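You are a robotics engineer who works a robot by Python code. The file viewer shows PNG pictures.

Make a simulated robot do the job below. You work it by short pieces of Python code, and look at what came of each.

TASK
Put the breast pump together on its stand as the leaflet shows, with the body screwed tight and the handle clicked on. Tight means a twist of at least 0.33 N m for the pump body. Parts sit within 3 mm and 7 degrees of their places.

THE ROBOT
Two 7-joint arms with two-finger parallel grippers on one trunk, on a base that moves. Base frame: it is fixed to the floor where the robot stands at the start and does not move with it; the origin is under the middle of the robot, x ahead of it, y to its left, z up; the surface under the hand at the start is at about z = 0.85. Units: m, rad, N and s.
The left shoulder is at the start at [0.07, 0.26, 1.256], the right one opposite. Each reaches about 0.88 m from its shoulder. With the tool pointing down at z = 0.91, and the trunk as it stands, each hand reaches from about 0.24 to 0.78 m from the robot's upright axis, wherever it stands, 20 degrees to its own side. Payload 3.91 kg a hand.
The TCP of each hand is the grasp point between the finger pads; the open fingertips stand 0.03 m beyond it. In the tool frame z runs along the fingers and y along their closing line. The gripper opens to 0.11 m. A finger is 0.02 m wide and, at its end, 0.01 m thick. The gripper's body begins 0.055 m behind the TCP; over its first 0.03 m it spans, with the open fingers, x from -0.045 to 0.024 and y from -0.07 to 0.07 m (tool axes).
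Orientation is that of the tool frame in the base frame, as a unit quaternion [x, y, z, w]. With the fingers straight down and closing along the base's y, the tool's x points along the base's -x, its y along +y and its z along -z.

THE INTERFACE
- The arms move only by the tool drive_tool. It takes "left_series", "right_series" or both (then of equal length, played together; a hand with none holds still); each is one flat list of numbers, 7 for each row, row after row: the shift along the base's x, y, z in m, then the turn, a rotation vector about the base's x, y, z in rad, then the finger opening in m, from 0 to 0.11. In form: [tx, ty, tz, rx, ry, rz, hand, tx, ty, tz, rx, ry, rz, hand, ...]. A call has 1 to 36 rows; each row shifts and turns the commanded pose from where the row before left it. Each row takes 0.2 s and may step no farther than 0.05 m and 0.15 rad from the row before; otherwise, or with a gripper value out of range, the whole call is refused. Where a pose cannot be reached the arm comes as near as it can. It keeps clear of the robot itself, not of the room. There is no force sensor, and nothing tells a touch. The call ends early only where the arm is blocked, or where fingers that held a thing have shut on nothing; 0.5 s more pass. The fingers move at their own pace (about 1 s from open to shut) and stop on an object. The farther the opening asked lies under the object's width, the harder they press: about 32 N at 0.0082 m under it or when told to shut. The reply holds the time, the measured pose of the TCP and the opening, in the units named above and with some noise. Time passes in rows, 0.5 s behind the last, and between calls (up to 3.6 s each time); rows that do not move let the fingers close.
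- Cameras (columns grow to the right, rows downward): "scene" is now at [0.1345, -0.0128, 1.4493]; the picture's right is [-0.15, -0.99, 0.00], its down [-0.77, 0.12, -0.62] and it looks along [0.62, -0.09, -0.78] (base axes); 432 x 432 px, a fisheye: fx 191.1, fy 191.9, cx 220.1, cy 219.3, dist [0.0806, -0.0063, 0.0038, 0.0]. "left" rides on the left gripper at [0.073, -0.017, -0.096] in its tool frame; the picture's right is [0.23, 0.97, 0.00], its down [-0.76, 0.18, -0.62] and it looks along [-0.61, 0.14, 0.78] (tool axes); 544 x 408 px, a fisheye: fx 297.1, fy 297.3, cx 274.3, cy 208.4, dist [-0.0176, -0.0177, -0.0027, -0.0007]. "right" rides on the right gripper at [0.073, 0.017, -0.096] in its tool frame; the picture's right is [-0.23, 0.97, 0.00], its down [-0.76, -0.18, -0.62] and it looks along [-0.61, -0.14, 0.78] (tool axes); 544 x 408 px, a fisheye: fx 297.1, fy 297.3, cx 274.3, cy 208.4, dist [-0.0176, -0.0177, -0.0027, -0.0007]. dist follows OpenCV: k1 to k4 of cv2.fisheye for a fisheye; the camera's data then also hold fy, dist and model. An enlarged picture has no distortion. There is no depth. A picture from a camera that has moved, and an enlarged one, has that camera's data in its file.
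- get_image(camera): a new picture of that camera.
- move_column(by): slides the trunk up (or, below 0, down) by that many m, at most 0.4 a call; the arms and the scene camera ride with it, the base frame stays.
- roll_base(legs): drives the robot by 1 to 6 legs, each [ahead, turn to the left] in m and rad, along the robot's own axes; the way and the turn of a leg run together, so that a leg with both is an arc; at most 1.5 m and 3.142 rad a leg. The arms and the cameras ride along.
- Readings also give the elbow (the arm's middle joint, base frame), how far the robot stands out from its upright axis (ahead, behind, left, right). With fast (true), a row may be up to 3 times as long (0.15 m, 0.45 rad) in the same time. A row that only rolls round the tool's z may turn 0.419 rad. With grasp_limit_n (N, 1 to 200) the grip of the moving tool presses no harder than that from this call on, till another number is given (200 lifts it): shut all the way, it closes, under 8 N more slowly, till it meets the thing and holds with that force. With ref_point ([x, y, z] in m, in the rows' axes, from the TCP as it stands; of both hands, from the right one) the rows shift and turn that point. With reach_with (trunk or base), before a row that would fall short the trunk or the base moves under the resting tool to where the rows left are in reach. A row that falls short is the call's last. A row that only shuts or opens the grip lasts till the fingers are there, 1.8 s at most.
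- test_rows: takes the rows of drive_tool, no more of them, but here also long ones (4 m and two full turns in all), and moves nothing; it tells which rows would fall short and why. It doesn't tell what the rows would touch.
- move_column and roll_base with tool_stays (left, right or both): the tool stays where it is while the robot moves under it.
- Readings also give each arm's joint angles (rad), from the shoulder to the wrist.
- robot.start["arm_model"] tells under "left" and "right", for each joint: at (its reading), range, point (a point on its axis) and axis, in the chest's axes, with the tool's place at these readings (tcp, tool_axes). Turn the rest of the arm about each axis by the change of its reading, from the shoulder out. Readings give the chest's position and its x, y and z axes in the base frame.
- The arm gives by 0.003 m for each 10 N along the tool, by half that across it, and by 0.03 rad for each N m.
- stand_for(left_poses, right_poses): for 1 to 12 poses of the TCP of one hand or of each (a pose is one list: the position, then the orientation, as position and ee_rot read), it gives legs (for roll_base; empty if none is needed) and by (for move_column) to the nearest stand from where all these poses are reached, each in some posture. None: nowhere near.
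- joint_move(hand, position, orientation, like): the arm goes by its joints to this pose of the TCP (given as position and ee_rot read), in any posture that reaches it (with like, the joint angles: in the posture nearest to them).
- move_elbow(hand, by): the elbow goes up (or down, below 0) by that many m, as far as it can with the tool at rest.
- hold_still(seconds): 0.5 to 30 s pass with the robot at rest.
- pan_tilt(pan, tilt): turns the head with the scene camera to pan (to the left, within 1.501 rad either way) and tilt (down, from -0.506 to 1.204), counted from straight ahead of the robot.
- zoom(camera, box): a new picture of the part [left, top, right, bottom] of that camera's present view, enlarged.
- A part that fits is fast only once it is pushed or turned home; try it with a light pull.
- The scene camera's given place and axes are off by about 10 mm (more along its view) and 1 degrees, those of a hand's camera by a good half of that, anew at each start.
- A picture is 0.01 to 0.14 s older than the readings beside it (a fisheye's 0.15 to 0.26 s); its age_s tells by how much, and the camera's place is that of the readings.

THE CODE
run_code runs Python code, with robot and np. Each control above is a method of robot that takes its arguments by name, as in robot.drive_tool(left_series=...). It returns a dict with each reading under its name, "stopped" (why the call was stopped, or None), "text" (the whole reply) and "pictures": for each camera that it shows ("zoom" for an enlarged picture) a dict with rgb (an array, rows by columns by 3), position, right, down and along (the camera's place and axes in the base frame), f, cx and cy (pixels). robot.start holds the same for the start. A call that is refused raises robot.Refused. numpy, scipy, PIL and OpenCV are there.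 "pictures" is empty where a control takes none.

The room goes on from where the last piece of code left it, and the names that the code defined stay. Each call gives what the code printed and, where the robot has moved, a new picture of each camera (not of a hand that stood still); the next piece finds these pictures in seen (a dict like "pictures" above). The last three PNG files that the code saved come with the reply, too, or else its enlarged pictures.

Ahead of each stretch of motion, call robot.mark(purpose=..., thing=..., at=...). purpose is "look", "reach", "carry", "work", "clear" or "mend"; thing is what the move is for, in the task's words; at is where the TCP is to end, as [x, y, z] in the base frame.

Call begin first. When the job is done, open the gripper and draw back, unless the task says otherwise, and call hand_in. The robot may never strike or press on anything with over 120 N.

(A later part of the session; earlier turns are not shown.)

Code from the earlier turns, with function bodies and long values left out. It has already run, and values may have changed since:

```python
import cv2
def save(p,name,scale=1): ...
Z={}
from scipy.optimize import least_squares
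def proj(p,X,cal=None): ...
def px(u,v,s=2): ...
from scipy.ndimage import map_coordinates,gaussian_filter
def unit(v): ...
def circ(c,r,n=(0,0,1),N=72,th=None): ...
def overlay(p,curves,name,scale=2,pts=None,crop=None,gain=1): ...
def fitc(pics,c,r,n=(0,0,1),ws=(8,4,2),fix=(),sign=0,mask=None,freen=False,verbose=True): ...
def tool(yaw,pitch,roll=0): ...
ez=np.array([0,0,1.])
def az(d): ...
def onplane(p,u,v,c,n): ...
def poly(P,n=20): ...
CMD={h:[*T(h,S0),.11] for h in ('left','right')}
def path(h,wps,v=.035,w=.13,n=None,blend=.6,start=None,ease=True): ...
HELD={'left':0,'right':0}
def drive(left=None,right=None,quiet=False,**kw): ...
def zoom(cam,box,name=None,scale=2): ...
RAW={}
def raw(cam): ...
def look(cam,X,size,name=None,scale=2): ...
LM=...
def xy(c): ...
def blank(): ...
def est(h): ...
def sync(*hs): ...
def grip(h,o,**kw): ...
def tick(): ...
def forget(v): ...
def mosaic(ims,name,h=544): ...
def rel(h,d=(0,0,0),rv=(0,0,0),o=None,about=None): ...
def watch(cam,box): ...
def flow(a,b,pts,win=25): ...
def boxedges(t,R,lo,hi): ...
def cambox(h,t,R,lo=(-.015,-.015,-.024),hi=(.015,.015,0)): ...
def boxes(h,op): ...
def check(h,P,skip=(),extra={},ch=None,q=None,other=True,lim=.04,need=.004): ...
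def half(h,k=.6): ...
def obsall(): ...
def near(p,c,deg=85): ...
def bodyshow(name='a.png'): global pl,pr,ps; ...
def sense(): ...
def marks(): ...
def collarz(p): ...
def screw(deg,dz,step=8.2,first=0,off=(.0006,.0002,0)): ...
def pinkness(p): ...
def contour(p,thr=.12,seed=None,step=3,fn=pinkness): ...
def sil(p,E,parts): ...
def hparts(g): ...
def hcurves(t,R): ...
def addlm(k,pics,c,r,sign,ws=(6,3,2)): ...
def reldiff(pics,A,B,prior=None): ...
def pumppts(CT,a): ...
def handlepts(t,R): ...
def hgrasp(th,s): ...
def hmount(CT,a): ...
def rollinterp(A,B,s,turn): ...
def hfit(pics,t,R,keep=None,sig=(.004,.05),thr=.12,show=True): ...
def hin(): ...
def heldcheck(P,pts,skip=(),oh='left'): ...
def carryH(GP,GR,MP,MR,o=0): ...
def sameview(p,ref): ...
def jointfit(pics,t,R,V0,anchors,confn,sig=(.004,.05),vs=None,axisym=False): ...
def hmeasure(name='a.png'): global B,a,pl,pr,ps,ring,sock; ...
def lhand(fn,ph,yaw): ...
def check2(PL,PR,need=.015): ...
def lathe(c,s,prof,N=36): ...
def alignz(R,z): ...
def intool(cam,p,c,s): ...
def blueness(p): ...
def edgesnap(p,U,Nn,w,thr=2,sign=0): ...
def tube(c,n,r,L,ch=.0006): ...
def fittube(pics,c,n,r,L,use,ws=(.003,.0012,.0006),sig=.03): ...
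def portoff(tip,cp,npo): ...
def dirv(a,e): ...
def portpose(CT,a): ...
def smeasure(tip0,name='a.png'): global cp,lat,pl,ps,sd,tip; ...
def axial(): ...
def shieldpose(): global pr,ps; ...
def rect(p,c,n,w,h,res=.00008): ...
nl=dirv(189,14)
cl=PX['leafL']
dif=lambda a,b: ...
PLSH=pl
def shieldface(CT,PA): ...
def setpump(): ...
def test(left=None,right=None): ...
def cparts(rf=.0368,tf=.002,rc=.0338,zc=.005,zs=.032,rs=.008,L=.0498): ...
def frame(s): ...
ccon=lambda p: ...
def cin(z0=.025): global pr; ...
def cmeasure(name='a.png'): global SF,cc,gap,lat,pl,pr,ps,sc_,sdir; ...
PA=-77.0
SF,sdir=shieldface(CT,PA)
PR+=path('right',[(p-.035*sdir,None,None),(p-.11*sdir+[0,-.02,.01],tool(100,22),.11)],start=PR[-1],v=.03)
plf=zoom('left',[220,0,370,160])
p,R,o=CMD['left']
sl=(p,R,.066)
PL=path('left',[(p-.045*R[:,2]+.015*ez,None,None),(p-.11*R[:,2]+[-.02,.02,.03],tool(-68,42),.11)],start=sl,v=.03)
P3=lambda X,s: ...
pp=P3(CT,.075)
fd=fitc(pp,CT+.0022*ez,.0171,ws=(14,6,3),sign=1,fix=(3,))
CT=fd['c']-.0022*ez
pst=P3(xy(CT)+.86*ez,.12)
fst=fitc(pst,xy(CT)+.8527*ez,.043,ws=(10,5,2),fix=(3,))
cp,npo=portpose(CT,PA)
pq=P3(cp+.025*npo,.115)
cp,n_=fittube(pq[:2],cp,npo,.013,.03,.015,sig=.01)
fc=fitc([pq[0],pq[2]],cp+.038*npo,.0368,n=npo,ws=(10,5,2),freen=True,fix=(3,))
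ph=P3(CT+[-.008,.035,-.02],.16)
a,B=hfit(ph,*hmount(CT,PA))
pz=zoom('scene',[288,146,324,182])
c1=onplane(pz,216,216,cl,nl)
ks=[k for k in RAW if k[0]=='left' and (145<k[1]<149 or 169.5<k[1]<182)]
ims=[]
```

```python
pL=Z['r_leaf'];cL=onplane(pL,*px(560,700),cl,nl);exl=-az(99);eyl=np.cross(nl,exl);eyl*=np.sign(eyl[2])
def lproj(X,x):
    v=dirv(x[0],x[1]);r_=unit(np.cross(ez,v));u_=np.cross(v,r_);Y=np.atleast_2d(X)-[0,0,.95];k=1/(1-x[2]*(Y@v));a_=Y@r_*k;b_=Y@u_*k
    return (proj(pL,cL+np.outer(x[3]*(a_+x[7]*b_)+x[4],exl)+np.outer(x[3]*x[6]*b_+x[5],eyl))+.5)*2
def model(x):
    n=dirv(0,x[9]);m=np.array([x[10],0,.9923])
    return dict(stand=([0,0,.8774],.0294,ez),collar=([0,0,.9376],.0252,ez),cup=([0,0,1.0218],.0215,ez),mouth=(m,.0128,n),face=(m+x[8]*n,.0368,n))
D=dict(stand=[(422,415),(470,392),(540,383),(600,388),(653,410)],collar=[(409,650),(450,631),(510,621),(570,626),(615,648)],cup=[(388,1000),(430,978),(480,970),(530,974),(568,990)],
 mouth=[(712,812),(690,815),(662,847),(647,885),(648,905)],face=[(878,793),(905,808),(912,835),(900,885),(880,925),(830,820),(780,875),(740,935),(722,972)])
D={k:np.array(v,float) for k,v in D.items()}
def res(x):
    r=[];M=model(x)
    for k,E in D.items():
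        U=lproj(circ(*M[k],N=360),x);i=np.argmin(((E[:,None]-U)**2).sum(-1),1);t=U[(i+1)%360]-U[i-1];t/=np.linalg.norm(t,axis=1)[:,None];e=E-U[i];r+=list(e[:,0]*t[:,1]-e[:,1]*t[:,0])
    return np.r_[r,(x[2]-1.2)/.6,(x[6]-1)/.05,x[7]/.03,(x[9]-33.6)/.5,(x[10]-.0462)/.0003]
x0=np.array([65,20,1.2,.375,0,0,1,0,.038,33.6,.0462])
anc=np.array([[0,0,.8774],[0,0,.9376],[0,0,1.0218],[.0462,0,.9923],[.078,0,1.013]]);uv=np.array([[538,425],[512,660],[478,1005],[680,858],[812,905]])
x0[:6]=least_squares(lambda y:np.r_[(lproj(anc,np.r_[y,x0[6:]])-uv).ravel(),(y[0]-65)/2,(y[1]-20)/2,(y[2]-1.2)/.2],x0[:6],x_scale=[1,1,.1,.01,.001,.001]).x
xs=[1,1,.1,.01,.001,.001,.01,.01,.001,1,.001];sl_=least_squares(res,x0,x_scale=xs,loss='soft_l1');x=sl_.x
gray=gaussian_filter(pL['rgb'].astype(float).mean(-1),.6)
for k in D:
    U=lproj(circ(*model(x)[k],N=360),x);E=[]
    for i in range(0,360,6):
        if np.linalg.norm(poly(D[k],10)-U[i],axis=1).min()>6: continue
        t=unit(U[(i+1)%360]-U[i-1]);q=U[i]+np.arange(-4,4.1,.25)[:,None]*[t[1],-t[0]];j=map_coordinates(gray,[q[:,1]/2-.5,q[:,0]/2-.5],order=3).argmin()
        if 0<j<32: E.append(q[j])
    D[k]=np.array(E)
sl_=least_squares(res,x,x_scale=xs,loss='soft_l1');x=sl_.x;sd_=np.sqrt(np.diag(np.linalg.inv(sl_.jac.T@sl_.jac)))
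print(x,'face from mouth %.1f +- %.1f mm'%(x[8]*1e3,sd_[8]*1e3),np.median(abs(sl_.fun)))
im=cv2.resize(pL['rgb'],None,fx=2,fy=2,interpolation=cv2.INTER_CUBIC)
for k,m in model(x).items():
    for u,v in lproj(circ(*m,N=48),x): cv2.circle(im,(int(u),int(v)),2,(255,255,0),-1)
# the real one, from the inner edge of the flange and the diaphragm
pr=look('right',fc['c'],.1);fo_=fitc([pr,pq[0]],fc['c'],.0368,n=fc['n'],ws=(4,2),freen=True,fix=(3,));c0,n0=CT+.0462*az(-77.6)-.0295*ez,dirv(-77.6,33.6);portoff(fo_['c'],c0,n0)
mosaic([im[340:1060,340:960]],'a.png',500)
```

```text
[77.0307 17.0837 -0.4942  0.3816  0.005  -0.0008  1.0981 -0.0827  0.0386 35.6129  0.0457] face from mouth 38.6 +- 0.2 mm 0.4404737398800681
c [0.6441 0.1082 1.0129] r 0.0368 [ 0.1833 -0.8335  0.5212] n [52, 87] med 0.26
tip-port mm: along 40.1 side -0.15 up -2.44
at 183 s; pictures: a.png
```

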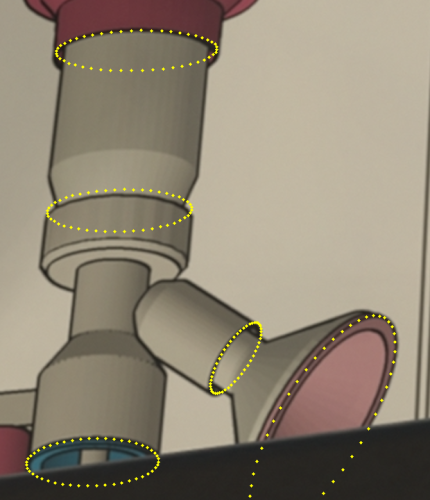

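```python
def lproj(X,x):
    n_=dirv(x[7],x[6]);ex=az(x[7]+90);ey=np.cross(n_,ex);ey*=np.sign(ey[2])
    v=dirv(x[0],x[1]);r_=unit(np.cross(ez,v));u_=np.cross(v,r_);Y=np.atleast_2d(X)-[0.01,0,.95];k=1/(1-x[2]*(Y@v))
    return (proj(pL,cL+np.outer(x[3]*(Y@r_)*k+x[4],ex)+np.outer(x[3]*(Y@u_)*k+x[5],ey))+.5)*2
def model(x):
    n=dirv(0,x[9]);m=np.array([x[10],0,.9923+x[11]])
    return dict(stand=([0,0,.8774+x[12]],.0294,ez),collar=([0,0,.9376+x[13]],.0252,ez),cup=([0,0,1.0218],.0215,ez),mouth=(m,.0128,n),face=(m+x[8]*n,.0368,n))
def res(x):
    r=[];M=model(x)
    for k,E in D.items():
        U=lproj(circ(*M[k],N=360),x);i=np.argmin(((E[:,None]-U)**2).sum(-1),1);t=U[(i+1)%360]-U[i-1];t/=np.linalg.norm(t,axis=1)[:,None];e=E-U[i];r+=list(e[:,0]*t[:,1]-e[:,1]*t[:,0])
    pts=lproj([[-.040,.0058,1.0098],[-.032-.0453,.008,1.0363-.0685],[-.032-.0347,.008,1.0363-.0205],[-.032-.0467,.008,1.0363-.1177]],x)-[[309,957],[174,790],[188,991],[197,597]]
    return np.r_[r,pts.ravel()/2,(x[2]-1.2)/1,(x[6]-14)/8,(x[7]-189)/1.5,(x[9]-33.6)/1,(x[10]-.0462)/.0003,x[11:14]/.0004]
for e0_ in (8,20):
    x0=np.array([72,19,1,.39,0,0,e0_,189,.0386,33.6,.0462,0,0,0])
    x0[:6]=least_squares(lambda y:np.r_[(lproj(anc,np.r_[y,x0[6:]])-uv).ravel(),(y[0]-72)/2,(y[1]-19)/2,(y[2]-1)/.2],x0[:6],x_scale=[1,1,.1,.01,.001,.001]).x
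    sl_=least_squares(res,x0,x_scale=[1,1,.1,.01,.001,.001,1,1,.001,1,.001,.001,.001,.001],loss='soft_l1');x=sl_.x
    print(x,'face from mouth %.1f mm'%(x[8]*1e3),'radial %.1f'%(model(x)['face'][0][0]*1e3),'z',model(x)['face'][0][2],sl_.cost,np.median(abs(sl_.fun)))
look('scene',cp+.012*npo,.05,'a.png',1.6) if 0 else None
u,v=proj(raw('scene'),cp+.012*npo)[0];zoom('scene',[round(u-17),round(v-17),round(u+17),round(v+17)],'a.png',1.5);
```

```text
[ 73.8496  17.6656  -0.0745   0.3788   0.0012  -0.0003  29.9031 187.8828   0.0398  34.2016   0.0463  -0.0001  -0.0001  -0.0016] face from mouth 39.8 mm radial 79.2 z 1.0145225104047617 39.21901261153872 0.41119246406396326
[ 74.0997  18.3282  -0.0528   0.3785   0.0012  -0.0001  30.4388 187.5109   0.0398  34.2041   0.0462  -0.0005  -0.0003   0.0005] face from mouth 39.8 mm radial 79.1 z 1.01412522034647 36.752518850888144 0.3279680383145491
at 183 s; pictures: a.png
```

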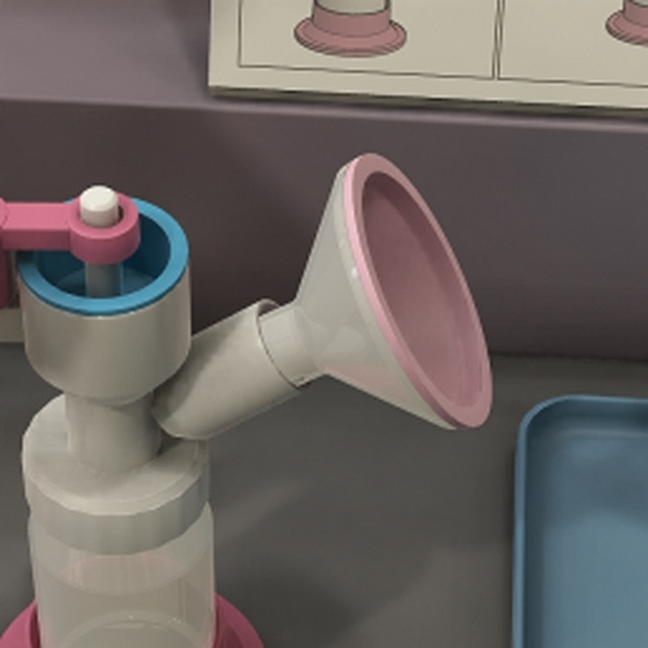

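```python
from PIL import Image
r = robot.get_image(camera="scene")
print(r["text"][:1500])
Image.fromarray(r["pictures"]["scene"]["rgb"]).resize((864,864)).save("final_scene.png")
r2 = robot.get_image(camera="left")
Image.fromarray(r2["pictures"]["left"]["rgb"]).save("final_left.png")
r3 = robot.get_image(camera="right")
Image.fromarray(r3["pictures"]["right"]["rgb"]).save("final_right.png")
```

```text
taken
at 183 s; pictures: final_scene.png, final_left.png, final_right.png
```

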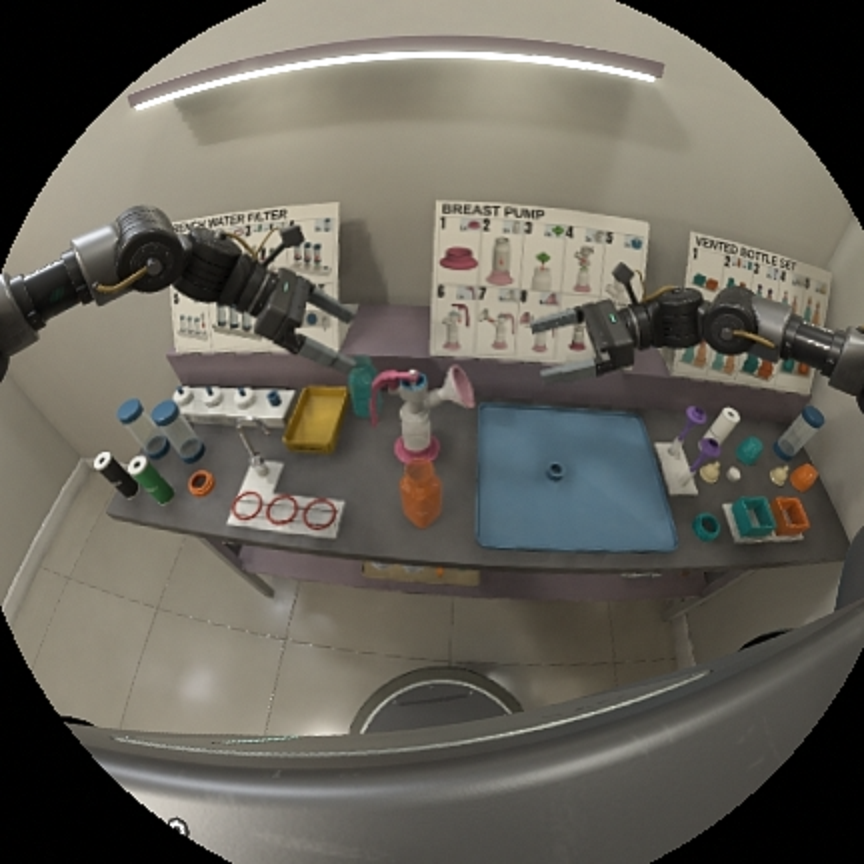

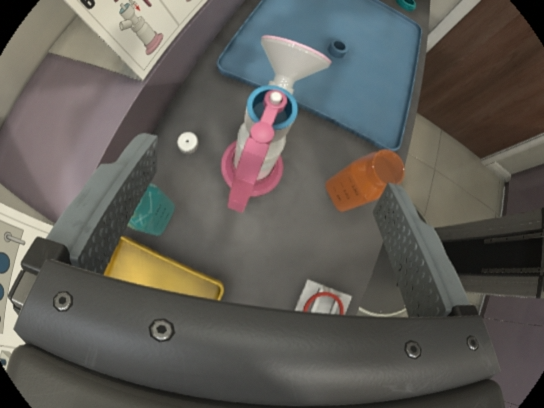

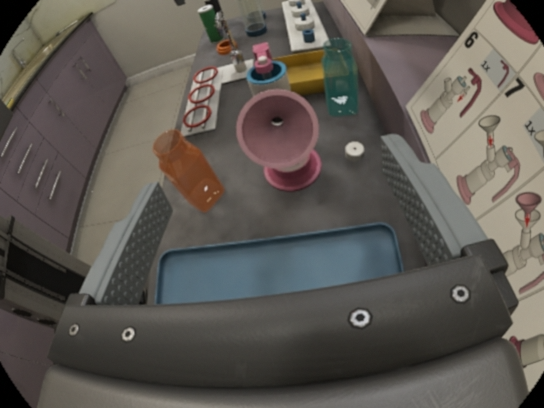

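Request:
hand_in()

```text
Handed in.
```

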